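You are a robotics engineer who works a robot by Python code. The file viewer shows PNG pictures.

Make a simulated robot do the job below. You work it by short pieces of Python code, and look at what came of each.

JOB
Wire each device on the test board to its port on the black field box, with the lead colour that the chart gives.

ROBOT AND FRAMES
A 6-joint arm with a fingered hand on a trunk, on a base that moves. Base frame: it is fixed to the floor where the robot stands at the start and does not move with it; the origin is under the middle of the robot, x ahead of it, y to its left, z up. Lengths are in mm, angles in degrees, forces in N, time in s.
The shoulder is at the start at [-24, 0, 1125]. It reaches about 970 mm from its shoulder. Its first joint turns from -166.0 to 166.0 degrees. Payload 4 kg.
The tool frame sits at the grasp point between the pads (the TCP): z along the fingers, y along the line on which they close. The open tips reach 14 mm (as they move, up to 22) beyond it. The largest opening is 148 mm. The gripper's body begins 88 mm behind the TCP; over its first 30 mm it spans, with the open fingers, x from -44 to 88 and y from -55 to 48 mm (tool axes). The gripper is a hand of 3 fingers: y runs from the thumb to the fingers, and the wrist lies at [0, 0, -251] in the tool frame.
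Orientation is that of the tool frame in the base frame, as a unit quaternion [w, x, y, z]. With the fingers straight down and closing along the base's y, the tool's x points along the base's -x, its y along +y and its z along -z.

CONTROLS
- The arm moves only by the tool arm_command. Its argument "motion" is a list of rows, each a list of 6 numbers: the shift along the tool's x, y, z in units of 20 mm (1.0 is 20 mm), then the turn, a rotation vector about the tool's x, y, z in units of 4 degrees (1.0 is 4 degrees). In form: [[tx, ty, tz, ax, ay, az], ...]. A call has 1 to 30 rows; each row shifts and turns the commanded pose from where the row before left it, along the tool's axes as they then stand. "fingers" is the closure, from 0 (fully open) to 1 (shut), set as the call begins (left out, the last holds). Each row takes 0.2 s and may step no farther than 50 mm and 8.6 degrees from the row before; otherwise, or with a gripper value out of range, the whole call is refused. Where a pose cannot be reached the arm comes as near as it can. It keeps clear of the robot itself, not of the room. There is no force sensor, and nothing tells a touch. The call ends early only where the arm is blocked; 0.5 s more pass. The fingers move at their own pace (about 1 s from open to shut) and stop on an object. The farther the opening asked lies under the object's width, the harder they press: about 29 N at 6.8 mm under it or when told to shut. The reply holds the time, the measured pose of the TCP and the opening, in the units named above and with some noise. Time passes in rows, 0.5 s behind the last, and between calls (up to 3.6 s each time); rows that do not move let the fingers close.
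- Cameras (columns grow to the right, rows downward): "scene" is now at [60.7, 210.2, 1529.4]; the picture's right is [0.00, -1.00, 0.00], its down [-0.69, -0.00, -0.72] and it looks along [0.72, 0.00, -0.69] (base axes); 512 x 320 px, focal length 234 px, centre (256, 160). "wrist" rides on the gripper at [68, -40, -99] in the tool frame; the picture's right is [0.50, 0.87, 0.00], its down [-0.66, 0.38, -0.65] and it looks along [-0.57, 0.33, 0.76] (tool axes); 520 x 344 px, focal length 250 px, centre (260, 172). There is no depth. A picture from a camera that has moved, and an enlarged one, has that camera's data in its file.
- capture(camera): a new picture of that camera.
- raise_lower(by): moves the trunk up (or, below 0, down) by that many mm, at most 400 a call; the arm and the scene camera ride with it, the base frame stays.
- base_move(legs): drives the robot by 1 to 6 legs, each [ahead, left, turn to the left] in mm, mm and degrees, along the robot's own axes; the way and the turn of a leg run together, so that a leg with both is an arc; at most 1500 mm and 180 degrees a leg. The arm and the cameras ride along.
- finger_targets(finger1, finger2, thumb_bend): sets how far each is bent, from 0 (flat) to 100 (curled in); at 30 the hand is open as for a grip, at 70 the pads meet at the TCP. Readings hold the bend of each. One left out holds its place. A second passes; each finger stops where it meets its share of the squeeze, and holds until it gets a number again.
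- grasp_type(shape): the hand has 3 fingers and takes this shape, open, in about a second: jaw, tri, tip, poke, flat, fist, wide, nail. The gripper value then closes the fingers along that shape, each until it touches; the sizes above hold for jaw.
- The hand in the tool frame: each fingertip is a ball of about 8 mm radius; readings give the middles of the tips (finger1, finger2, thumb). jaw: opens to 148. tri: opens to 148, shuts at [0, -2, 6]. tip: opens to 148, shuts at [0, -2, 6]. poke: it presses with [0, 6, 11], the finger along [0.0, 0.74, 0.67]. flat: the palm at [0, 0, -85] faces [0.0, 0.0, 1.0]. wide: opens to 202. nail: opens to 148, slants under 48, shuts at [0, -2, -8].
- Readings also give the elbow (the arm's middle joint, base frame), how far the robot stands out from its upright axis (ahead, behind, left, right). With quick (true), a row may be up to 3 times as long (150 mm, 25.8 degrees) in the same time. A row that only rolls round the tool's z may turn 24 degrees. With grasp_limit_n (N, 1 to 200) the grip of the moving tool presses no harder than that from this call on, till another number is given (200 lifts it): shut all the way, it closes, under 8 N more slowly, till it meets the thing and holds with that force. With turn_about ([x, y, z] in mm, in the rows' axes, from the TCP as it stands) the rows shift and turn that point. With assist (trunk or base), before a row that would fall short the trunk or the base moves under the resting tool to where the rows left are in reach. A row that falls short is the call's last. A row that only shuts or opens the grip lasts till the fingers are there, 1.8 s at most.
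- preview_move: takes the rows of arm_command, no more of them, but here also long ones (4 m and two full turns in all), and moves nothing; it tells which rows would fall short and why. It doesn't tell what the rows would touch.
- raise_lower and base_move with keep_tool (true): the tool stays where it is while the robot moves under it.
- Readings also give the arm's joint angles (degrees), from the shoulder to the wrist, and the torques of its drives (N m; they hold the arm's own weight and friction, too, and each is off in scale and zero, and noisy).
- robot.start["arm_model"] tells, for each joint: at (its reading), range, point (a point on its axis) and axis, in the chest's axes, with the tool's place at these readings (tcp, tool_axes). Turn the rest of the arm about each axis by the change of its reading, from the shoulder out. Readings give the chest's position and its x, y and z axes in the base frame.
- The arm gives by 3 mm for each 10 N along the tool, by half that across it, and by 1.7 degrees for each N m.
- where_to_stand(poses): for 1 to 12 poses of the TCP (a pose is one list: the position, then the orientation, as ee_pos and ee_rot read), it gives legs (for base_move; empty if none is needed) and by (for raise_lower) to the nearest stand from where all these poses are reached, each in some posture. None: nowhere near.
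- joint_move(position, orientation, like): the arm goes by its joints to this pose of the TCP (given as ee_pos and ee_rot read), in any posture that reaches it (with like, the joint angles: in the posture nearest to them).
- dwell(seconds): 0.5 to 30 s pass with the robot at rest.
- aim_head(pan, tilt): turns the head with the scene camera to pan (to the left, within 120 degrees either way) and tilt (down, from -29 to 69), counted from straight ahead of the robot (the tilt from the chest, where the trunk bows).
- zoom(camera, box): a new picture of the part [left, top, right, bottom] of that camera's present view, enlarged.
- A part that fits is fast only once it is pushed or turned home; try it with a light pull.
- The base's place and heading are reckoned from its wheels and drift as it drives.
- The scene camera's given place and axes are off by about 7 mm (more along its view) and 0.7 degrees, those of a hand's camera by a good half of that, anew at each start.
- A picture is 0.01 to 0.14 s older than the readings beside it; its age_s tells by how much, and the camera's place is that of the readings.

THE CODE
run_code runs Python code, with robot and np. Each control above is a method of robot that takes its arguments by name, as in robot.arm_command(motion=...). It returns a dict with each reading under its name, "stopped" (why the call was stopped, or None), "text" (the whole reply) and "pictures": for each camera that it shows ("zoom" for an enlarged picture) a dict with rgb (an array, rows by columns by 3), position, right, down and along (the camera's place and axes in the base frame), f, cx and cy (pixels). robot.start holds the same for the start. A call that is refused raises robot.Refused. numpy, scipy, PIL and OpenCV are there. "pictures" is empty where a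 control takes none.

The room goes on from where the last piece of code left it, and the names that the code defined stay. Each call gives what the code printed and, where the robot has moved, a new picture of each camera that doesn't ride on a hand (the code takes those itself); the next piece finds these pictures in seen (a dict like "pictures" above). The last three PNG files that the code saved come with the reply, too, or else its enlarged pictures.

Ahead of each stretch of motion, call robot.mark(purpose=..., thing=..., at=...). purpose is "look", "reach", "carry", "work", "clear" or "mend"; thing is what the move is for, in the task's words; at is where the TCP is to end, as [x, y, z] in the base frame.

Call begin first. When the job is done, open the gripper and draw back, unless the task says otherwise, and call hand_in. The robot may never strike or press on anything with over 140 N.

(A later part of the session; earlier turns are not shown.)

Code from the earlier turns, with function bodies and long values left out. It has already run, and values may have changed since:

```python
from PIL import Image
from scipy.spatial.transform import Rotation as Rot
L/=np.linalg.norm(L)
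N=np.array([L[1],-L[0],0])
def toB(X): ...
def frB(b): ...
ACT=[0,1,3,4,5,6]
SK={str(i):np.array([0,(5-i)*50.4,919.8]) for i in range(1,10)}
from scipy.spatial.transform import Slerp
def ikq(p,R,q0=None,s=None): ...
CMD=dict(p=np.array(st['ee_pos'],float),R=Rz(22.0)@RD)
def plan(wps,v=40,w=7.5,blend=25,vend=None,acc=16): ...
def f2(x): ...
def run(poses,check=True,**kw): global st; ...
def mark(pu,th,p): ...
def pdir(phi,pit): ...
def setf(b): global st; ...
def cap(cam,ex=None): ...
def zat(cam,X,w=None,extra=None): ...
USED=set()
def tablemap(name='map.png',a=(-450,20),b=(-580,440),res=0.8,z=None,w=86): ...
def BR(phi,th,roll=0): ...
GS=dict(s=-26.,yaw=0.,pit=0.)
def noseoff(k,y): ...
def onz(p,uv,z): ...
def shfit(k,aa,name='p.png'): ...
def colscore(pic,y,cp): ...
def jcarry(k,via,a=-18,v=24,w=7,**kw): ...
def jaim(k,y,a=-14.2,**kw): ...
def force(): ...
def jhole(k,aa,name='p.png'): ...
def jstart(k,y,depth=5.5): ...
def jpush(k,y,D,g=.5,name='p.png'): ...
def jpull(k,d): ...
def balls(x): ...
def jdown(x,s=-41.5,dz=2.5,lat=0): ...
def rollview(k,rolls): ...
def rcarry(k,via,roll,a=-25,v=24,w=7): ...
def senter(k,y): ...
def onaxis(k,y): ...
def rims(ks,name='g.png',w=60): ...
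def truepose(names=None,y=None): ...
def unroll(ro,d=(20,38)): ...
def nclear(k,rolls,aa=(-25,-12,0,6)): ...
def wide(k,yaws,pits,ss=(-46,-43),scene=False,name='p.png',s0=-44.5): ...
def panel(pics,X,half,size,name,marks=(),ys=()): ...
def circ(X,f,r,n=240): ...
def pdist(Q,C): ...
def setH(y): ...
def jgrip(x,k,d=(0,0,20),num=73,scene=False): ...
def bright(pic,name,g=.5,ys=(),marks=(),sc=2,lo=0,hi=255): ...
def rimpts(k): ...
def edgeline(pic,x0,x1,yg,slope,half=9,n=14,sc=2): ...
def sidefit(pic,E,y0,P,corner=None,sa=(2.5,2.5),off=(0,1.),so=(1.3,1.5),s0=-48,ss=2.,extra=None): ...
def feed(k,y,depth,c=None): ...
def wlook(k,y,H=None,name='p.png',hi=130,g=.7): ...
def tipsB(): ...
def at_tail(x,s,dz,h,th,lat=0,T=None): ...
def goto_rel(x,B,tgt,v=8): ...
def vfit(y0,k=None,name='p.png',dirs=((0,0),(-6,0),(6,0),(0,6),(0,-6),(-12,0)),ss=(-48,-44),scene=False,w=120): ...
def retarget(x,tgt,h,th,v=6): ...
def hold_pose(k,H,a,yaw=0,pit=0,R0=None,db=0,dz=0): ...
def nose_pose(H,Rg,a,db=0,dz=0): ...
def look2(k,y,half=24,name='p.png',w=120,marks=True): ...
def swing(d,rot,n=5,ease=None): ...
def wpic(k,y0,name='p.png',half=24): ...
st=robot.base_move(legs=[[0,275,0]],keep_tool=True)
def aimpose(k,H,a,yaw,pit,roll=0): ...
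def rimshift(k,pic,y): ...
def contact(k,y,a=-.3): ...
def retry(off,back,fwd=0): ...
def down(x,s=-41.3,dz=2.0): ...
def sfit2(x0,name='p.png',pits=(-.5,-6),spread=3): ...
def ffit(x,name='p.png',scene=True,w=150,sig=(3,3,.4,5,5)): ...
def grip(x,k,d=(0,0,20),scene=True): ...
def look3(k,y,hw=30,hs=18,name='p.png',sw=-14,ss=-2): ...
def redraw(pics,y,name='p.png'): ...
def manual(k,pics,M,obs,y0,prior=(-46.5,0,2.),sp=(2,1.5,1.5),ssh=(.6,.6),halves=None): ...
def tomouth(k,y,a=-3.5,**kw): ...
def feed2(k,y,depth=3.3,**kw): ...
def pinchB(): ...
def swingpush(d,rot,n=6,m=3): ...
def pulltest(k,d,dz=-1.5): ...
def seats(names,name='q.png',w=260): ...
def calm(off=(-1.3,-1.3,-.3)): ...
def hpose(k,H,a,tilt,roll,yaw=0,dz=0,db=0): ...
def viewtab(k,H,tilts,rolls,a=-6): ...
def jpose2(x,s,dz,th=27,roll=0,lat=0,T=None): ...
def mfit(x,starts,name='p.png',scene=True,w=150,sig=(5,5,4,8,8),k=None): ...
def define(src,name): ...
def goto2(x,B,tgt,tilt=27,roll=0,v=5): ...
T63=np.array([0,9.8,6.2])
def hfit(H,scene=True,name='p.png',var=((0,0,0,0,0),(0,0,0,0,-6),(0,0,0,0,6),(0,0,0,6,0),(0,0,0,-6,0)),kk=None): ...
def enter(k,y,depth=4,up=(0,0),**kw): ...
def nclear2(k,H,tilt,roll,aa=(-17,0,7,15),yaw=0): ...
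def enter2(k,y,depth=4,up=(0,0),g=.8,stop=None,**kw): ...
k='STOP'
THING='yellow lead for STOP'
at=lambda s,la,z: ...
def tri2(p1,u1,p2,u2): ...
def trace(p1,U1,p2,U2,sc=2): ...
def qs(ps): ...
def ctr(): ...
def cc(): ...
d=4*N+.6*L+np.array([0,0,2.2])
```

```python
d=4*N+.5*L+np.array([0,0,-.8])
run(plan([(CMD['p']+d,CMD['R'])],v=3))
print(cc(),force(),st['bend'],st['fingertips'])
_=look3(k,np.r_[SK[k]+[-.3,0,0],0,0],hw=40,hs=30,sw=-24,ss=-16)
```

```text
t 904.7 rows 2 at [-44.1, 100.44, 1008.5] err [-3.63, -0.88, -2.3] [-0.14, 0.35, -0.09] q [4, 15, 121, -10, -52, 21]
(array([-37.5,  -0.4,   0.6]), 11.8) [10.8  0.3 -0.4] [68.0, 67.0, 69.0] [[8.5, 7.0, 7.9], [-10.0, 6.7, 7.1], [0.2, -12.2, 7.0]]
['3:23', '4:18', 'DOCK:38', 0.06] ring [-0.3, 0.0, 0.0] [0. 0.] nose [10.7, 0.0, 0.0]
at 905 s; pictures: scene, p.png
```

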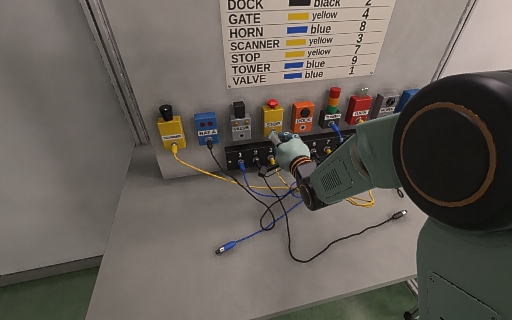

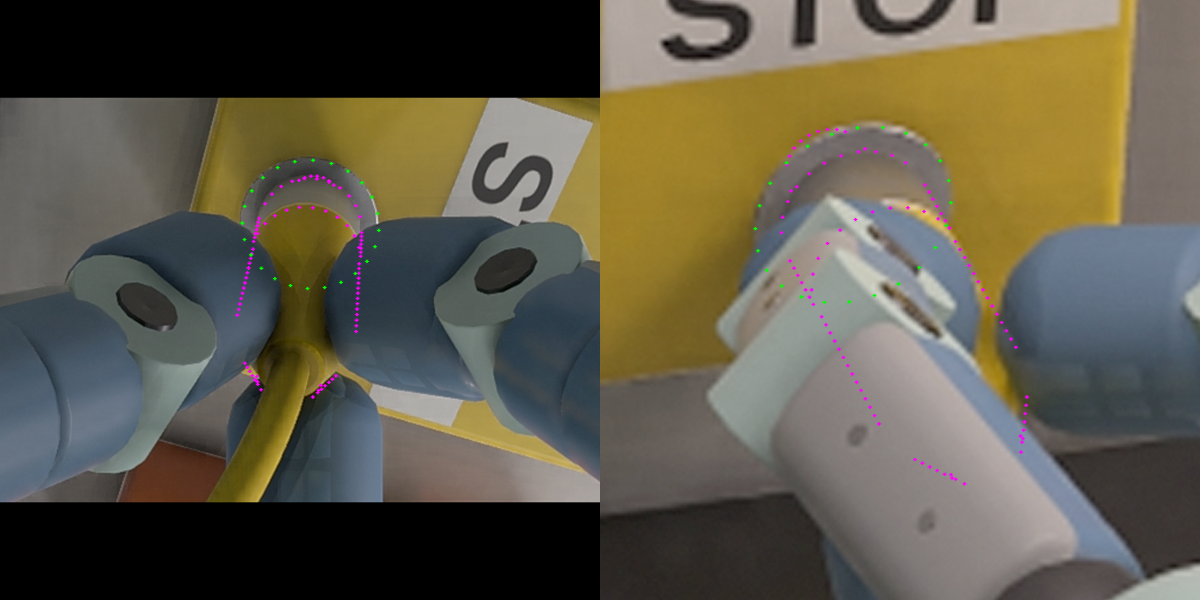

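```python
d=3*N+.2*L+np.array([0,0,0])
run(plan([(CMD['p']+d,CMD['R'])],v=3))
print(cc(),force(),st['bend'],st['fingertips'])
_=look3(k,np.r_[SK[k]+[-.3,0,0],0,0],hw=40,hs=30,sw=-24,ss=-16)
```

```text
t 905.6 rows 2 at [-41.05, 99.44, 1010.2] err [-4.52, -2.27, -1.08] [0.01, 0.21, -0.07] q [4, 15, 120, -11, -51, 21]
(array([-36.3,  -0.5,   1.3]), 12.5) [11.4  0.8 -1.9] [68.0, 68.0, 67.0] [[10.2, 6.4, 6.1], [-9.7, 6.2, 6.1], [-0.2, -13.8, 6.7]]
['3:25', '4:17', 'DOCK:47', 0.08] ring [-0.3, 0.0, 0.0] [0. 0.] nose [10.7, 0.0, 0.0]
at 906 s; pictures: scene, p.png
```

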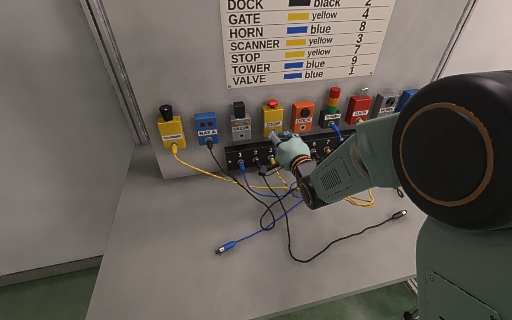

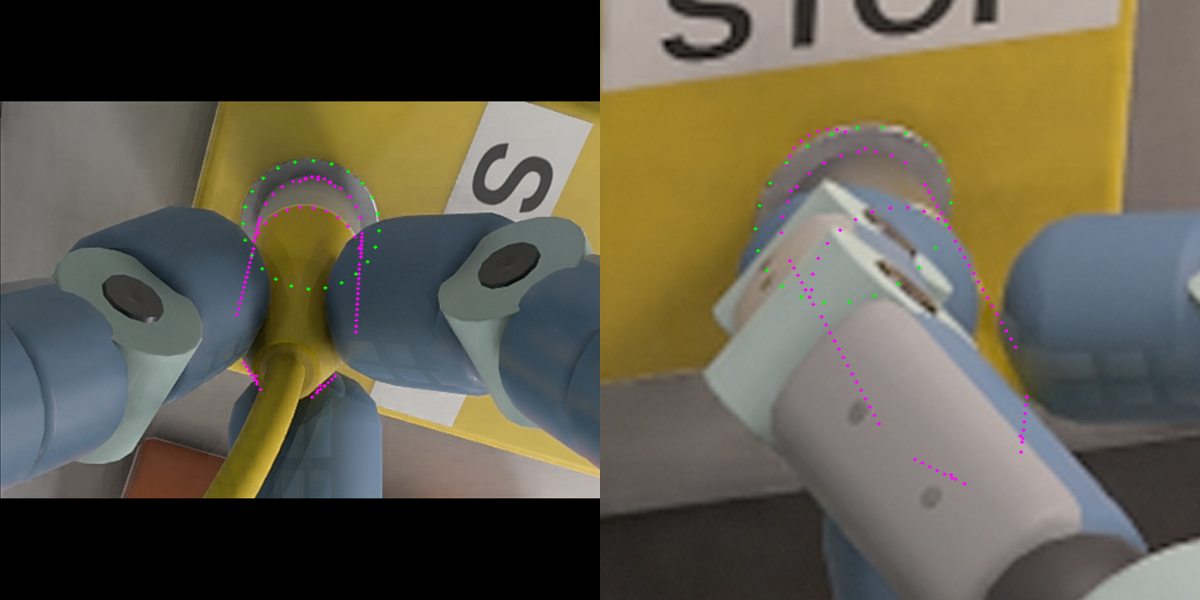

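```python
d=5*N+np.array([0,0,-.6])
run(plan([(CMD['p']+d,CMD['R'])],v=4))
print(cc(),force(),st['bend'],st['fingertips'])
_=look3(k,np.r_[SK[k]+[-.3,0,0],0,0],hw=40,hs=30,sw=-24,ss=-16)
```

```text
t 906.5 rows 2 at [-33.29, 101.07, 1010.2] err [-0.9, -0.64, -1.09] [-0.04, 0.25, -0.04] q [4, 16, 119, -11, -51, 21]
(array([-25.9,   0.3,   0.9]), 13.2) [5.5 0.1 0.3] [67.0, 67.0, 68.0] [[10.7, 8.5, 7.8], [-10.6, 6.8, 7.4], [0.5, -13.3, 8.4]]
['3:22', 'DOCK:38', 0.02] ring [-0.3, 0.0, 0.0] [0. 0.] nose [10.7, 0.0, 0.0]
at 906 s; pictures: scene, p.png
```

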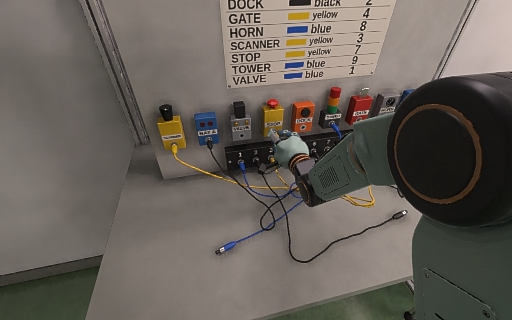

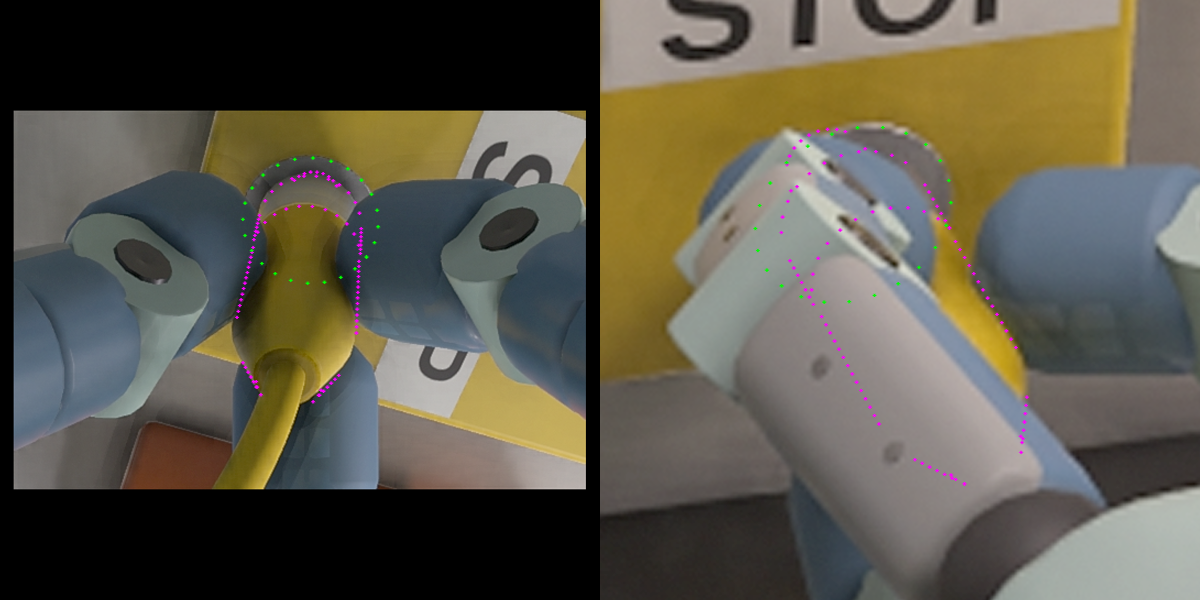

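```python
d=-8*N
mark('work',THING,CMD['p']+d)
run(plan([(CMD['p']+d,CMD['R'])],v=4))
print(cc(),force(),st['bend'],st['fingertips'])
_=look3(k,np.r_[SK[k]+[-.3,0,0],0,0],hw=40,hs=30,sw=-24,ss=-16)
```

```text
t 907.5 rows 3 at [-37.21, 98.54, 1010.1] err [3.05, -1.98, -0.99] [0.02, 0.15, -0.06] q [4, 15, 120, -10, -51, 21]
(array([-31.4,   0.8,   0.1]), 13.3) [-6.3  0.6 -1. ] [66.0, 68.0, 67.0] [[12.3, 6.1, 7.7], [-9.8, 6.0, 5.5], [-0.5, -14.5, 6.1]]
['3:22', 'DOCK:51', 0.02] ring [-0.3, 0.0, 0.0] [0. 0.] nose [10.7, 0.0, 0.0]
at 908 s; pictures: scene, p.png
```

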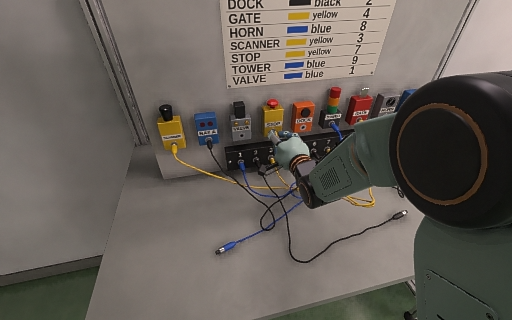

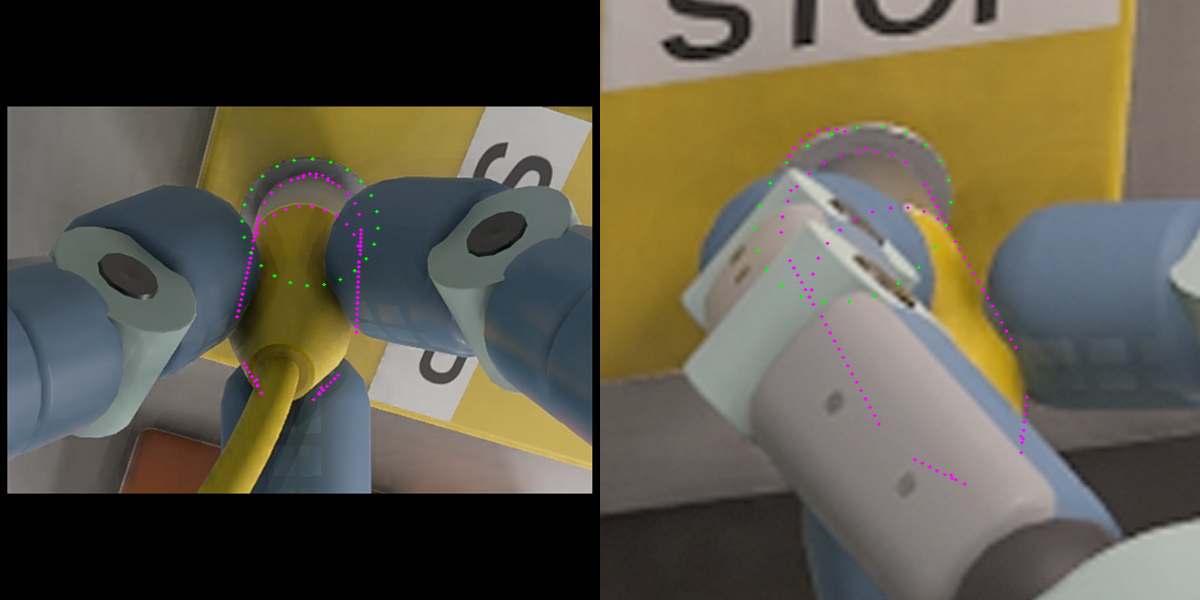

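```python
USED.add('STOP')
```

```text
at 908 s; pictures: none, as the robot has not moved
```

```python
S=cap('scene')
print(onz(S,(407,212),857),onz(S,(390,220),857),onz(S,(217,253),857),onz(S,(235,243),857))
xK=sfit2([*onz(S,(405,213),857)[:2],-65],name='p.png')
xB=sfit2([*onz(S,(218,252),857)[:2],112],name='q.png')
tablemap()
```

```text
[-278.9 -225.2  857. ] [-291.6 -159.3  857. ] [-277.2  321.2  857. ] [-260.5  273.4  857. ]
[-280.53, -214.62, 857.19, -69.47, -2.13] [1084, 1083, 1051, 786] tail [-295.96, -173.45, 858.83]
[-273.86, 314.35, 857.19, 107.44, -0.11] [2914, 2914, 2913, 2906] tail [-260.67, 272.37, 857.27]
at 908 s; pictures: p.png, q.png, map.png
```

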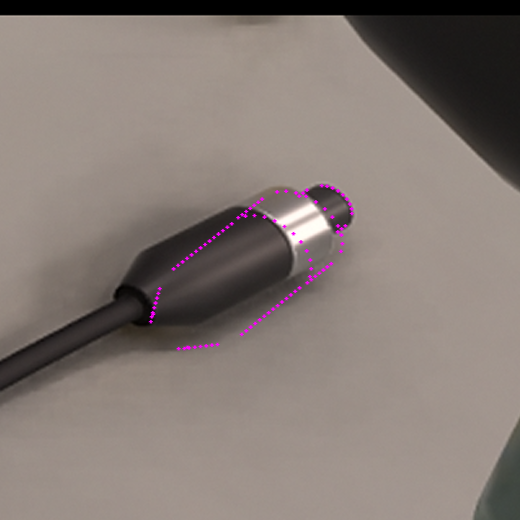

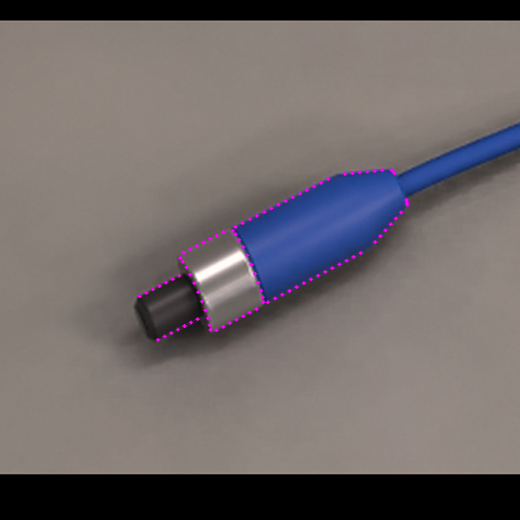

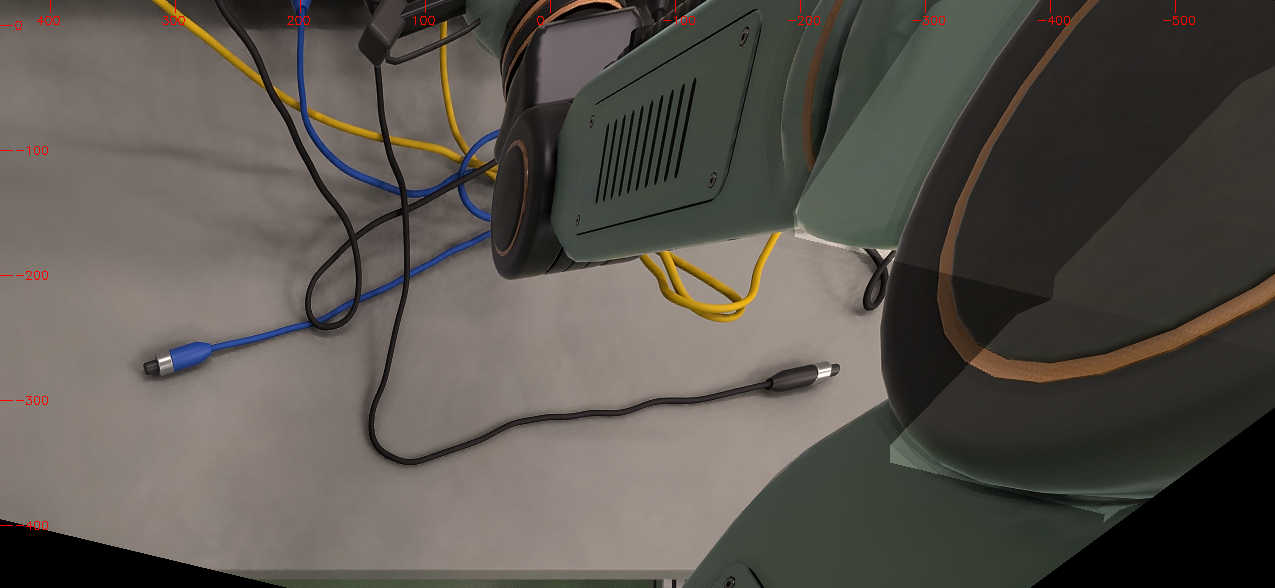

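```python
xK=sfit2([-278,-216,-77],name='p.png')
xK[4]=0
pg,Rg=jpose2(xK,-25,3.3,27,0,T=T63);pg=pg+.9*N+.9*L
c0=ctr();T0=np.array([0,0,6.])
def atc(c,R): return (CMD['p']+CMD['R']@T0+(frB(SK[k]+np.array(c))-frB(SK[k]+c0))-R@T0,R)
R0=CMD['R']
w1=[atc((-58,8,4),R0),atc((-68,30,18),R0),atc((-78,38,42),R0)]
ps=plan(w1,v=20,blend=8);qs(ps)
print(toB(pg),toB(CMD['p']))
print(ikq(pg,Rg,[0,30,0,110,0,40,0]) if 0 else st['joint angles'],ACT)
Image.open('p.png').save('p.png')
```

```text
[-279.57, -214.2, 857.15, -77.7, -0.67] [2911, 2910, 2910, 2910] tail [-288.94, -171.21, 857.67]
[[4, 14, 122, -10, -52, 20, 0], [3, 12, 125, -9, -53, 19, 0], [1, 10, 126, -6, -52, 18, 0], [0, 8, 127, -4, -51, 16, 0], [-1, 6, 128, -4, -49, 16, 0], [-2, 5, 128, -3, -48, 16, 0]]
[-286.5 -177.6  861.5] [ -39.9  101.1 1011.6]
[4.3, 15.2, 0.0, 119.8, -10.4, -51.2, 20.6] [0, 1, 3, 4, 5, 6]
at 908 s; pictures: p.png
```

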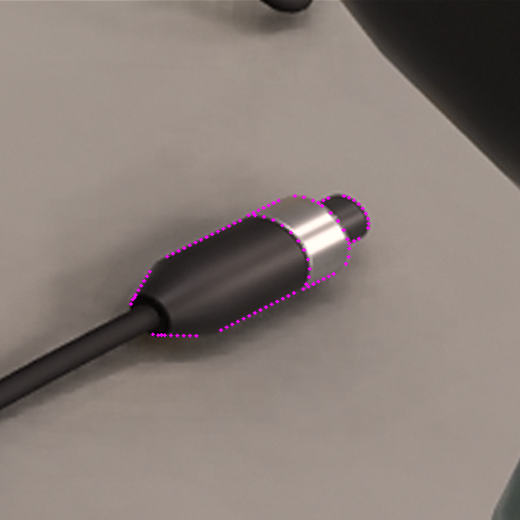

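```python
mark('clear',THING,w1[-1][0])
setf([53,53,53])
c0=np.round(ctr(),1);print(c0,force())
w1=[atc((-57,6,3),R0),atc((-68,28,18),R0),atc((-82,38,48),R0)]
run(plan(w1,v=20,blend=8));print(ctr(),force())
W=cap('wrist');Z=zat('scene',frB(SK[k]+[-40,0,0]),110,None)
Image.fromarray(np.hstack([np.array(Image.fromarray(np.asarray(W['rgb'])).resize((780,516))),np.array(Image.fromarray(np.asarray(Z['rgb'])).resize((826,516)))])).save('p.png')
```

```text
bend [53.0, 53.0, 52.0] tips [[33.5, 18.3, 6.0], [-33.6, 19.8, 6.5], [0.0, -39.8, 4.6]] 
[-34.6  -0.5   0.7] [-0.5 -0.2  0.4]
t 910.3 rows 6 at [-87.79, 138.74, 1057.5] err [-0.05, -1.09, -1.27] [-0.11, 0.32, 0.01] q [-1, 4, 128, -3, -47, 16]
[-82.3  37.9  48.4] [ 3.5  0.7 -0.8]
at 910 s; pictures: scene, p.png
```

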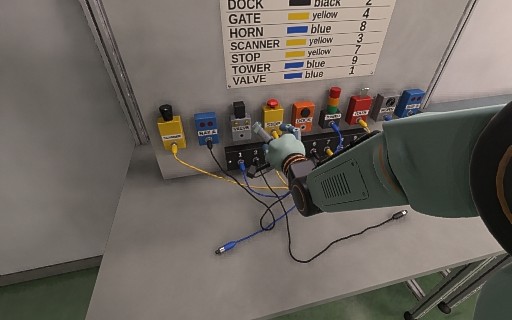

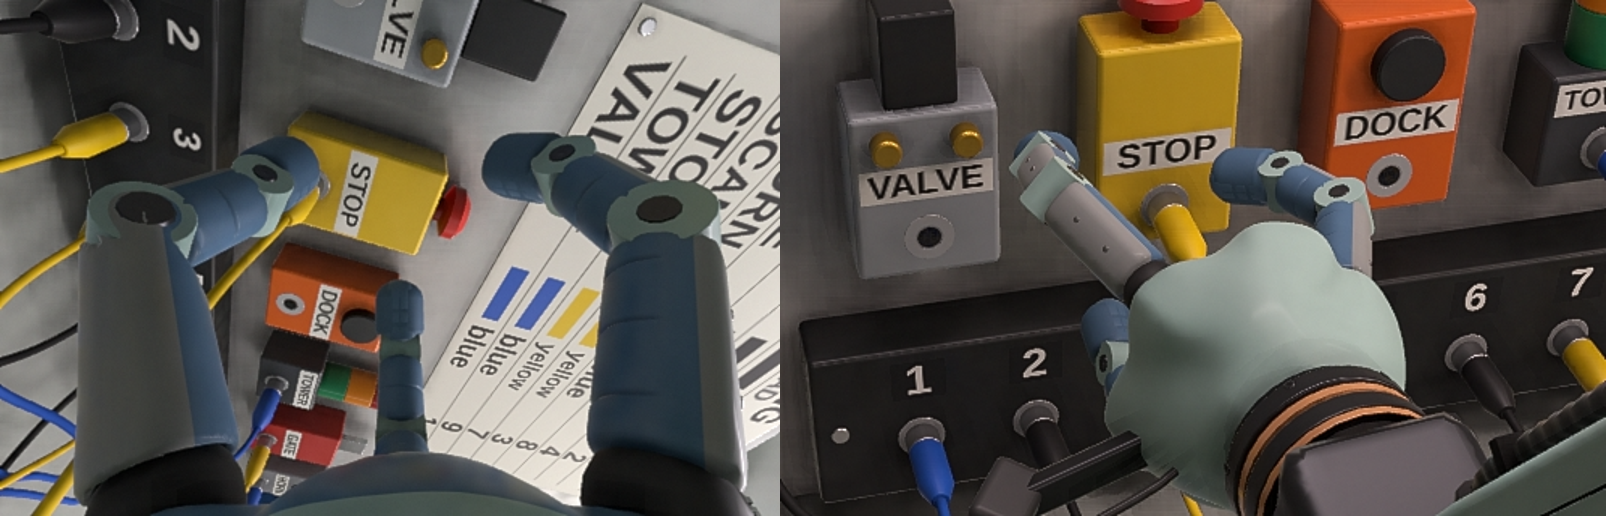

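```python
k='DOCK';THING='black lead for DOCK'
x=xK.copy();x[4]=0
pg,Rg=jpose2(x,-25,3.3,27,0,T=T63);pg=pg+.9*N+.9*L
ph=pg+[0,0,16]
w2=[(frB([-125,138,1040]),BR(2.6,62,0)),(frB([-160,135,1015]),BR(2.6,42,0)),(frB([-270,-60,985]),BR(-50,27,0)),(ph+[0,0,40],Rg),(ph,Rg)]
ps=plan(w2,v=42,blend=25);qs(ps);print(len(ps))
print(f2(toB(CMD['p'])))
```

```text
[[-1, 3, 128, -4, -45, 15, 0], [-1, 1, 128, -4, -39, 13, 0], [-2, -2, 127, -4, -29, 10, 0], [-2, -4, 126, -3, -20, 5, 0], [-3, -6, 124, 2, -9, -2, 0], [-3, -7, 122, -22, 1, 22, 0], [-3, -7, 119, -2, 11, 2, 0], [-1, -8, 119, -8, 17, 11, 0], [0, -9, 120, -15, 20, 22, 0], [2, -9, 120, -19, 23, 30, 0], [4, -10, 120, -20, 26, 36, 0], [7, -10, 120, -21, 29, 41, 0], [10, -9, 120, -21, 32, 45, 0], [13, -8, 119, -21, 36, 48, 0], [16, -7, 118, -21, 37, 52, 0], [19, -3, 117, -23, 37, 58, 0], [22, 0, 116, -25, 36, 64, 0], [25, 4, 114, -27, 36, 70, 0], [26, 8, 114, -29, 35, 75, 0], [26, 10, 115, -31, 33, 78, 0], [26, 10, 115, -32, 32, 79, 0]]
21
[-87.34, 139.56, 1058.87]
at 910 s; pictures: none, as the robot has not moved
```

```python
def Qof(ps):
    q=np.array(st['joint angles']);Q=[]
    for p,R in ps: q,e=ikq(p,R,q);Q.append(np.r_[q[ACT],e])
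    return np.array(Q)
best=[]
for h1 in (2.0,2.6,3.2,3.8):
  for h2 in (2.0,2.6,3.2,3.8):
    w2=[(frB([-125,138,1040]),BR(h1,62,0)),(frB([-160,135,1015]),BR(h2,42,0)),(frB([-270,-60,985]),BR(-50,27,0)),(ph+[0,0,40],Rg),(ph,Rg)]
    ps=plan(w2,v=42,blend=25)
    # dense check
    D=[];prev=(CMD['p'],CMD['R'])
    for p,R in ps[:9]:
        D+=[((prev[0]+p)/2,Slerp([0,1],Rot.from_matrix([prev[1],R]))(.5).as_matrix()),(p,R)];prev=(p,R)
    Q=Qof(D);best.append((np.abs(np.diff(Q[:,3])).max(),h1,h2))
best.sort();print(best[:4])
_,h1,h2=best[0]
w2=[(frB([-125,138,1040]),BR(h1,62,0)),(frB([-160,135,1015]),BR(h2,42,0)),(frB([-270,-60,985]),BR(-50,27,0)),(ph+[0,0,40],Rg),(ph,Rg)]
ps=plan(w2,v=42,blend=25);qs(ps)
```

```text
[(np.float64(4.225607602961772), 3.2, 2.6), (np.float64(5.706064146979583), 2.6, 3.2), (np.float64(12.65372469094805), 2.6, 3.8), (np.float64(13.222469485620062), 2.0, 3.8)]
[[-1, 3, 128, -4, -45, 15, 0], [-1, 1, 128, -4, -39, 13, 0], [-1, -2, 127, -5, -29, 11, 0], [-2, -4, 126, -5, -20, 7, 0], [-2, -6, 124, -3, -9, 2, 0], [-2, -7, 122, 1, 1, -1, 0], [-3, -7, 119, -2, 11, 1, 0], [-2, -8, 119, -8, 17, 11, 0], [0, -9, 120, -15, 20, 22, 0], [2, -9, 120, -19, 23, 30, 0], [4, -10, 120, -20, 26, 36, 0], [7, -10, 120, -21, 29, 41, 0], [10, -9, 120, -21, 32, 45, 0], [13, -8, 119, -21, 36, 48, 0], [16, -7, 118, -21, 37, 52, 0], [19, -3, 117, -23, 37, 58, 0], [22, 0, 116, -25, 36, 64, 0], [25, 4, 114, -27, 36, 70, 0], [26, 8, 114, -29, 35, 75, 0], [26, 10, 115, -31, 33, 78, 0], [26, 10, 115, -32, 32, 79, 0]]
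at 910 s; pictures: none, as the robot has not moved
```

```python
mark('reach',THING,pg)
setf([58,58,100])
run(ps)
setf([63,63,None])
x=mfit(x,[x,x+[1.5,0,0,0,0],x+[-1.5,0,0,0,0],x+[0,1.5,0,0,0],x+[0,-1.5,0,0,0]],sig=(4,4,.5,3,.5))
```

```text
bend [57.0, 57.0, 97.0] tips [[28.5, 16.1, 5.3], [-27.8, 15.7, 6.3], [-0.3, 23.8, -32.4]] 
t 916.1 rows 21 at [-287.97, -178.03, 875.0] err [-0.96, -1.36, -2.07] [0.07, -0.0, -0.32] q [26, 11, 115, -32, 31, 79]
bend [63.0, 63.0, 100.0] tips [[17.7, 11.2, 6.2], [-17.9, 9.9, 5.3], [-0.3, 28.0, -38.3]] 
[] [-279.9, -213.28, 857.3, -78.18, -0.61] [2059, 2059, 2056, 2054, 2053] balls [[-22.7, 17.4, 18.0], [-24.2, -18.2, 18.1]] hand-cmd [-1.0, -1.24, -1.58]
at 917 s; pictures: scene, p.png
```

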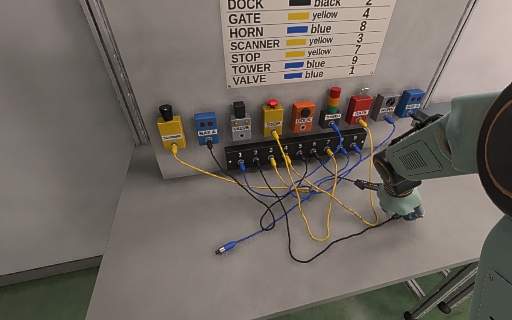

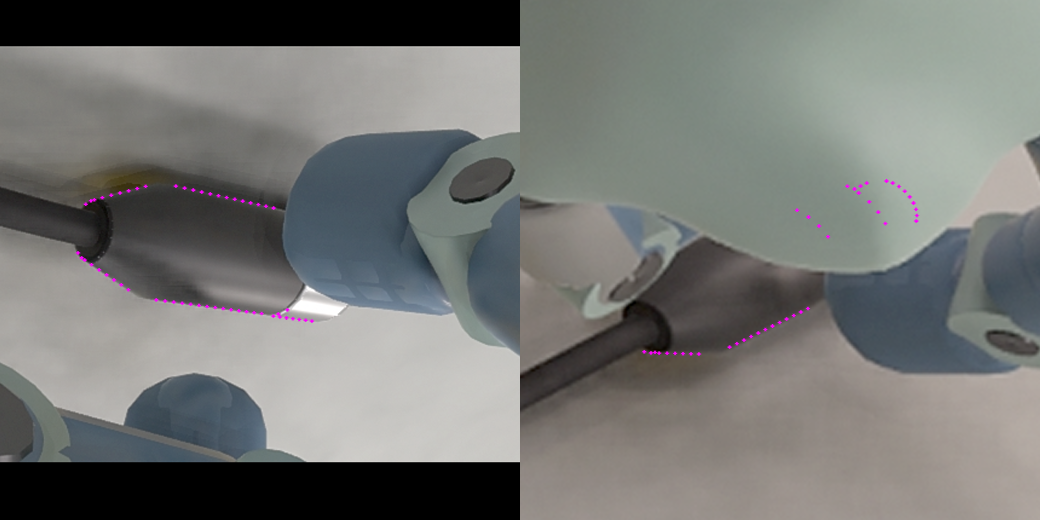

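```python
B=GS['B'].mean(0)
Rp=BR(x[3],27,0);T=np.array([0,6.3,5.7])
f=pdir(x[3],0);Pp=frB(x[:3])-25*f+[0,0,4.5];pp=Pp-Rp@T
He=((frB(x[:3])-pp)@Rp,f@Rp)
viewtab(k,He,(26,),(-24,-18,-12,-6,0,8,16,24,32))
tablemap()
```

```text
26 -24 [-11, -7, -3, -4] [2, 17, 81, -29, 46, 8] 0.0 front -27
26 -18 [-4, -1, 0, -1] [5, 17, 80, -19, 46, 1] 0.0 front -27
26 -12 [-1, 4, 3, 2] [8, 17, 78, -8, 46, -5] 0.0 front -27
26 -6 [-4, 1, 3, 5] [10, 17, 77, 1, 48, -11] 0.0 front -27
26 0 [-10, -6, -2, 5] [13, 18, 76, 10, 50, -17] 0.0 front -27
26 8 [-11, -8, -3, 4] [17, 20, 74, 21, 54, -23] 0.0 front -27
26 16 [-7, -4, 0, 8] [20, 21, 72, 31, 58, -28] 0.0 front -27
26 24 [-9, -7, -1, 7] [23, 24, 71, 40, 63, -31] 0.0 front -27
26 32 [-6, -8, -1, 7] [26, 26, 69, 47, 68, -33] 0.0 front -27
at 917 s; pictures: map.png
```

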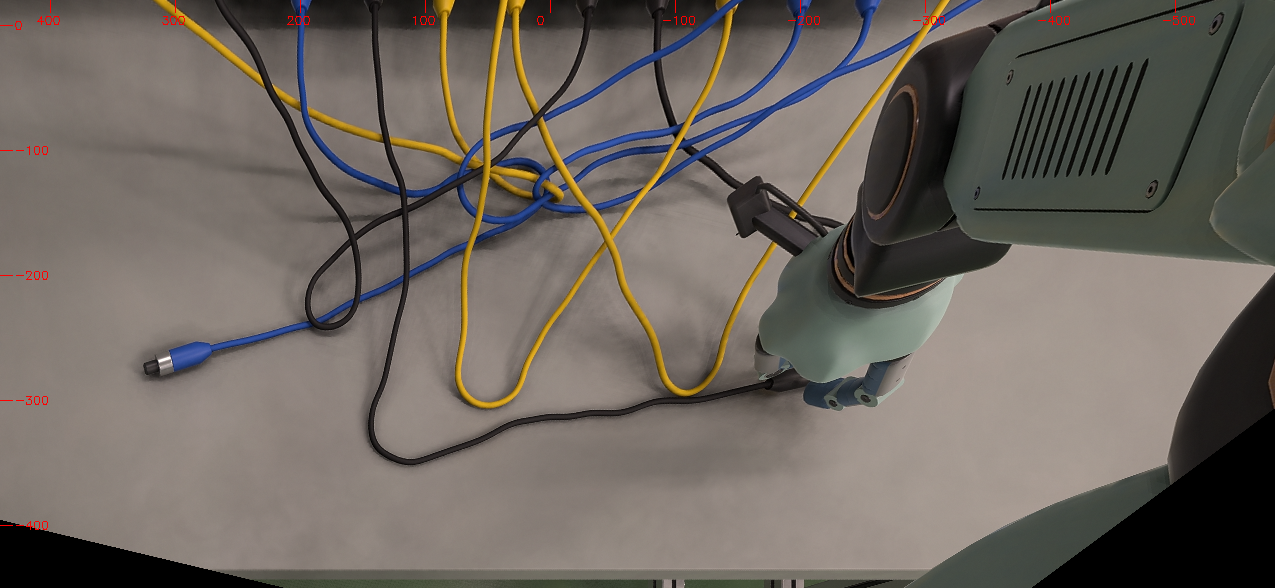

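```python
GS['tq']=np.array(st['joint torques'])
print(f2(toB(CMD['p'])),B)
goto2(x,B,(-25,0,3.6))
print(f2(toB(CMD['p'])))
x=mfit(x,[x],sig=(3,3,.5,3,.5))
```

```text
[-286.45, -177.59, 877.53] [-23.5  -0.4  18.1]
t 918.0 rows 3 at [-286.33, -177.18, 861.5] err [0.14, -1.81, -0.86] [0.0, -0.13, -0.31] q [26, 12, 116, -35, 30, 83]
F [ 0.1  0.  -0.2] [[17.7, 11.2, 6.2], [-17.9, 9.9, 5.3], [-0.3, 28.0, -38.3]] [63.0, 63.0, 100.0]
[-286.33, -175.83, 863.09]
[] [-279.72, -214.16, 857.38, -77.99, -0.22] [2161] balls [[-24.1, 18.9, 4.4], [-26.0, -16.7, 4.5]] hand-cmd [0.14, -1.81, -0.86]
at 918 s; pictures: scene, p.png
```

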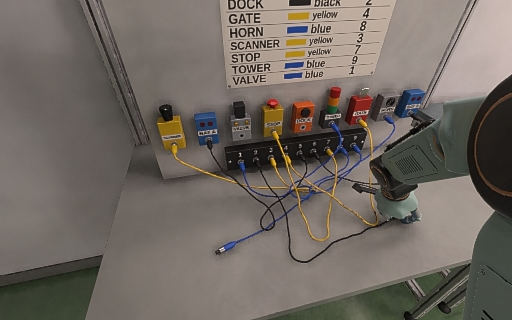

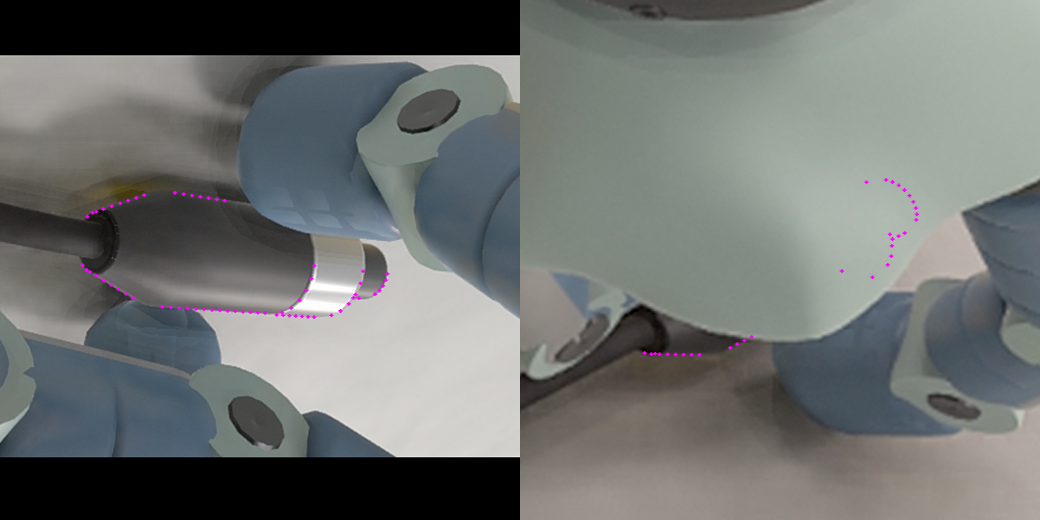

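```python
B=GS['B'].mean(0)
goto2(x,B,(-25,0,B[2]-.7))
print(f2(toB(CMD['p'])))
setf([66.5,66.5,None]);print(force())
x=mfit(x,[x],sig=(3,3,1,3,2))
```

```text
t 918.7 rows 1 at [-288.38, -176.36, 861.0] err [-0.38, -1.24, -1.26] [0.11, -0.04, -0.33] q [26, 12, 116, -35, 30, 83]
F [-0.9  1.3  0.6] [[19.1, 10.9, 6.3], [-17.9, 9.9, 5.3], [-0.3, 28.0, -38.3]] [63.0, 63.0, 100.0]
[-287.4, -176.13, 862.39]
bend [67.0, 66.0, 100.0] tips [[12.7, 6.4, 4.0], [-13.8, 7.0, 5.0], [-0.3, 28.0, -38.3]] 
[-0.1  0.5 -2.5]
[] [-281.79, -212.19, 857.15, -78.98, -0.87] [1417] balls [[-27.0, 13.4, 4.0], [-25.7, -13.1, 3.3]] hand-cmd [-0.32, -2.23, -0.22]
at 920 s; pictures: scene, p.png
```

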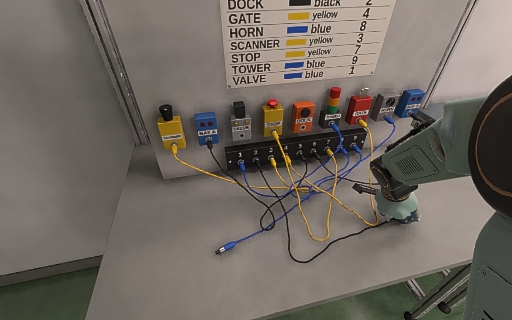

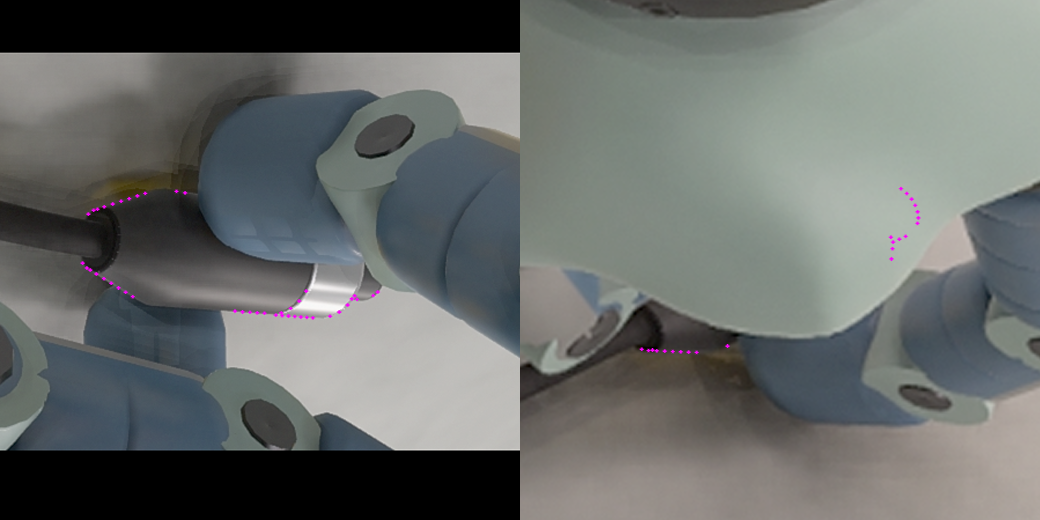

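```python
setf([100,100,None]);print(force())
x=mfit(x,[x,x+[0,0,0,4,0],x+[0,0,0,-4,0]],sig=(3,3,1.5,5,4))
p,R,ex,ks=truepose(None,x);f=pdir(*x[3:5])@R;H=((frB(x[:3])-p)@R,f)
print('in hand: yaw %.1f tilt %.1f'%(np.degrees(np.arcsin(f[0])),np.degrees(np.arctan2(f[2],f[1]))))
pe,Re=hpose(k,H,-18,26,-12,0)
w=[(CMD['p']+[0,0,22]+4*L,CMD['R']),(frB([-265,-110,940]),BR(-55,27,0)),(frB([-185,-25,1010]),BR(-12,26,-8)),(pe-35*N+[0,0,3],Re),(pe,Re)]
ps=plan(w,v=40,blend=22);qs(ps);print(len(ps),toB(pe))
```

```text
bend [69.0, 69.0, 100.0] tips [[11.8, 3.5, 3.6], [-13.5, 2.6, 3.3], [-0.1, 28.5, -39.0]] 
[-0.4  1.3 -2.4]
[] [-282.78, -207.6, 857.59, -78.19, -0.43] [1542, 983, 955] balls [[-25.5, 12.6, 3.3], [-26.6, -12.7, 3.2]] hand-cmd [-0.79, -1.63, 0.31]
in hand: yaw 0.3 tilt 27.5
[[26, 11, 116, -33, 31, 81, 0], [25, 8, 116, -31, 32, 76, 0], [23, 5, 117, -28, 32, 68, 0], [22, 2, 118, -25, 31, 59, 0], [21, 0, 117, -22, 31, 51, 0], [19, -1, 116, -20, 32, 43, 0], [18, -2, 115, -17, 33, 35, 0], [17, -2, 113, -15, 34, 28, 0], [15, -2, 111, -13, 35, 19, 0], [14, -2, 108, -10, 37, 11, 0], [13, -1, 105, -8, 38, 4, 0], [11, 3, 99, -8, 40, 0, 0], [9, 8, 92, -8, 42, -4, 0], [8, 11, 87, -9, 43, -5, 0], [8, 14, 83, -9, 45, -5, 0], [8, 15, 81, -9, 45, -5, 0]]
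16 [ -59.3    1.8 1013.7]
at 921 s; pictures: scene, p.png
```

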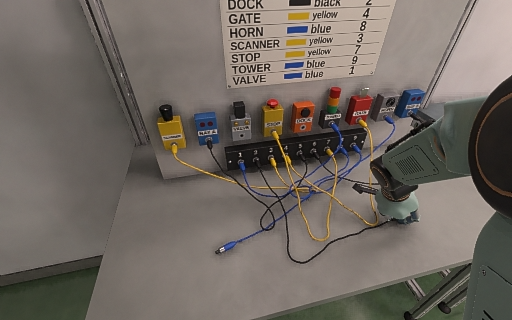

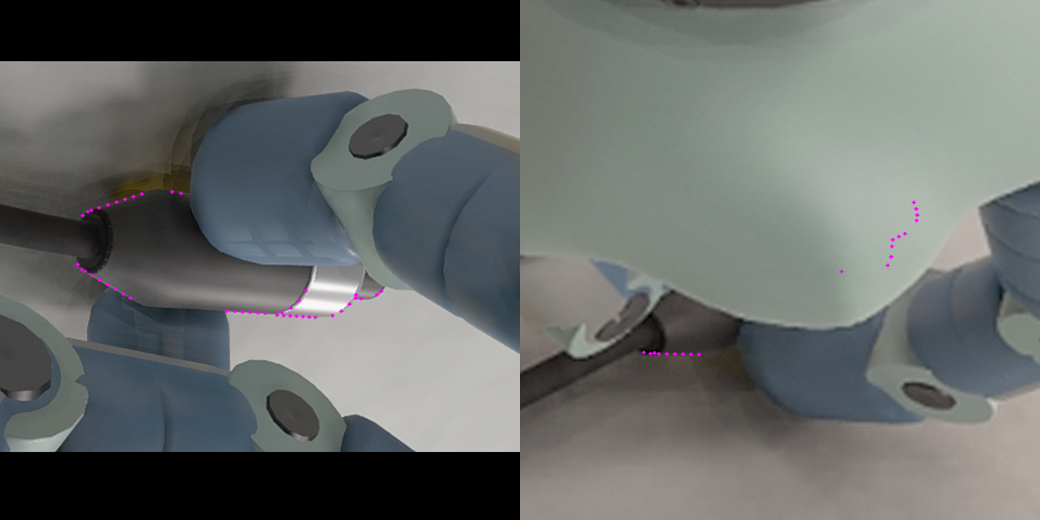

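```python
mark('carry',THING,pe)
run(ps)
y=hfit(H,kk=k,var=((0,0,0,0,0),(0,0,1.5,0,6),(0,0,1.5,0,12),(0,0,1.5,0,-6),(0,0,1.5,6,6),(0,0,1.5,-6,6),(0,0,2,0,20)),name='q.png')
pics,M=look3(k,y)
```

```text
t 924.5 rows 16 at [-59.37, -0.31, 1014.7] err [0.31, -2.29, 0.69] [-0.08, 0.1, -0.35] q [8, 16, 81, -9, 45, -5]
['5:21', 0.0] [-27.09, -3.11, 1006.87, 2.01, -1.25] [1626, 1576, 1488, 1484, 1275] balls [[-26.9, 15.1, 2.3], [-29.0, -9.6, 7.4]] hand-cmd [0.01, -1.93, 0.19]
in hand: yaw 2.5 tilt 26.6 [[11.8, 3.5, 3.6], [-13.5, 2.6, 3.3]] [69.0, 69.0, 100.0]
['5:21', 0.0] ring [-27.04, -3.12, -1.13] [ 2.  -1.2] nose [-16.05, -2.73, -1.36]
at 925 s; pictures: scene, q.png, p.png
```

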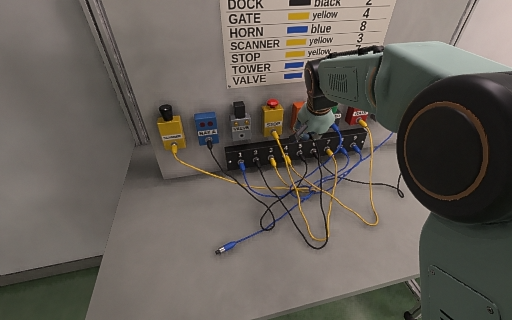

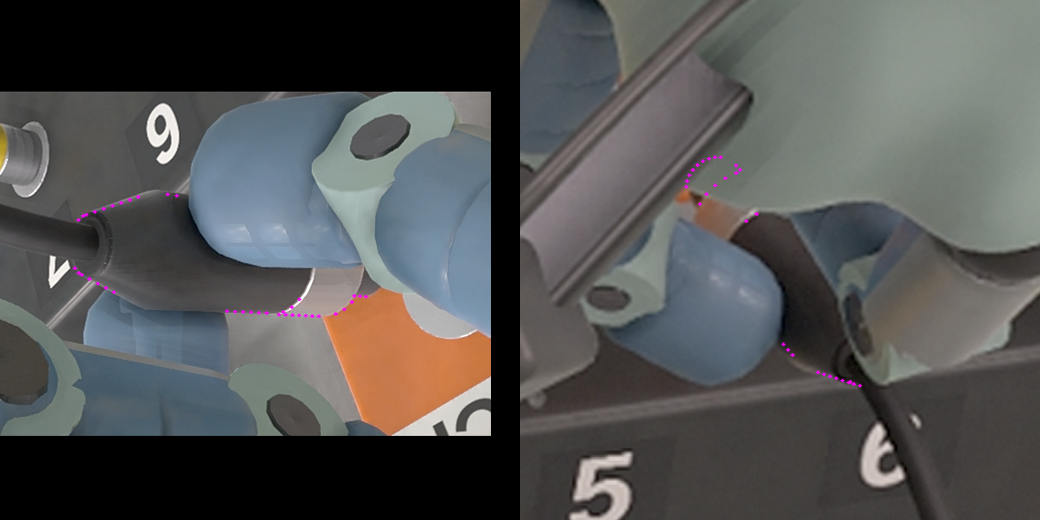

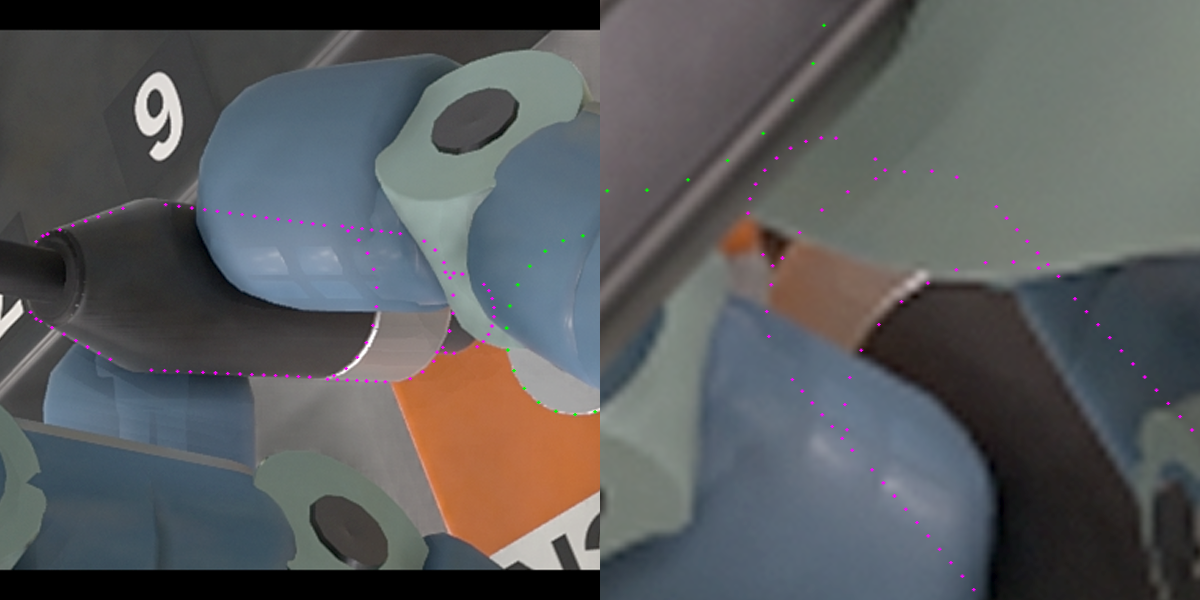

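```python
y0,pics,M=enter2(k,y,4.5,(0,.4))
y=hfit(GS['H'],kk=k,var=((0,0,0,0,0),(0,0,1,0,5),(0,0,1,0,-5),(3,0,0,0,0),(0,0,1,4,0),(0,0,1,-4,0)),name='q.png');print(f2(noseoff(k,y)))
```

```text
t 925.8 rows 5 at [-38.66, 4.32, 1013.3] err [0.16, -1.89, -1.01] [-0.14, 0.3, -0.03] q [7, 18, 76, -10, 46, -2]
[[11.8, 3.5, 3.6], [-13.5, 2.6, 3.3], [-0.1, 28.5, -39.0]] [70.0, 69.0, 100.0] F [ 0.8 -0.2  0.7]
['5:23', 0.01] ring [-6.87, -0.74, -0.73] [ 0.7 -0.4] nose [4.13, -0.6, -0.81]
['5:23', 0.01] [-8.68, -0.24, 1007.61, -1.53, -1.44] [1572, 1569, 1553, 1523, 1398] balls [[-25.7, 13.6, 1.5], [-26.9, -11.1, 6.7]] hand-cmd [-0.35, -2.75, -0.89]
in hand: yaw 0.6 tilt 28.1 [[11.8, 3.5, 3.6], [-13.5, 2.6, 3.3]] [70.0, 69.0, 100.0]
[2.36, -0.54, -0.67]
at 926 s; pictures: scene, p.png, q.png
```

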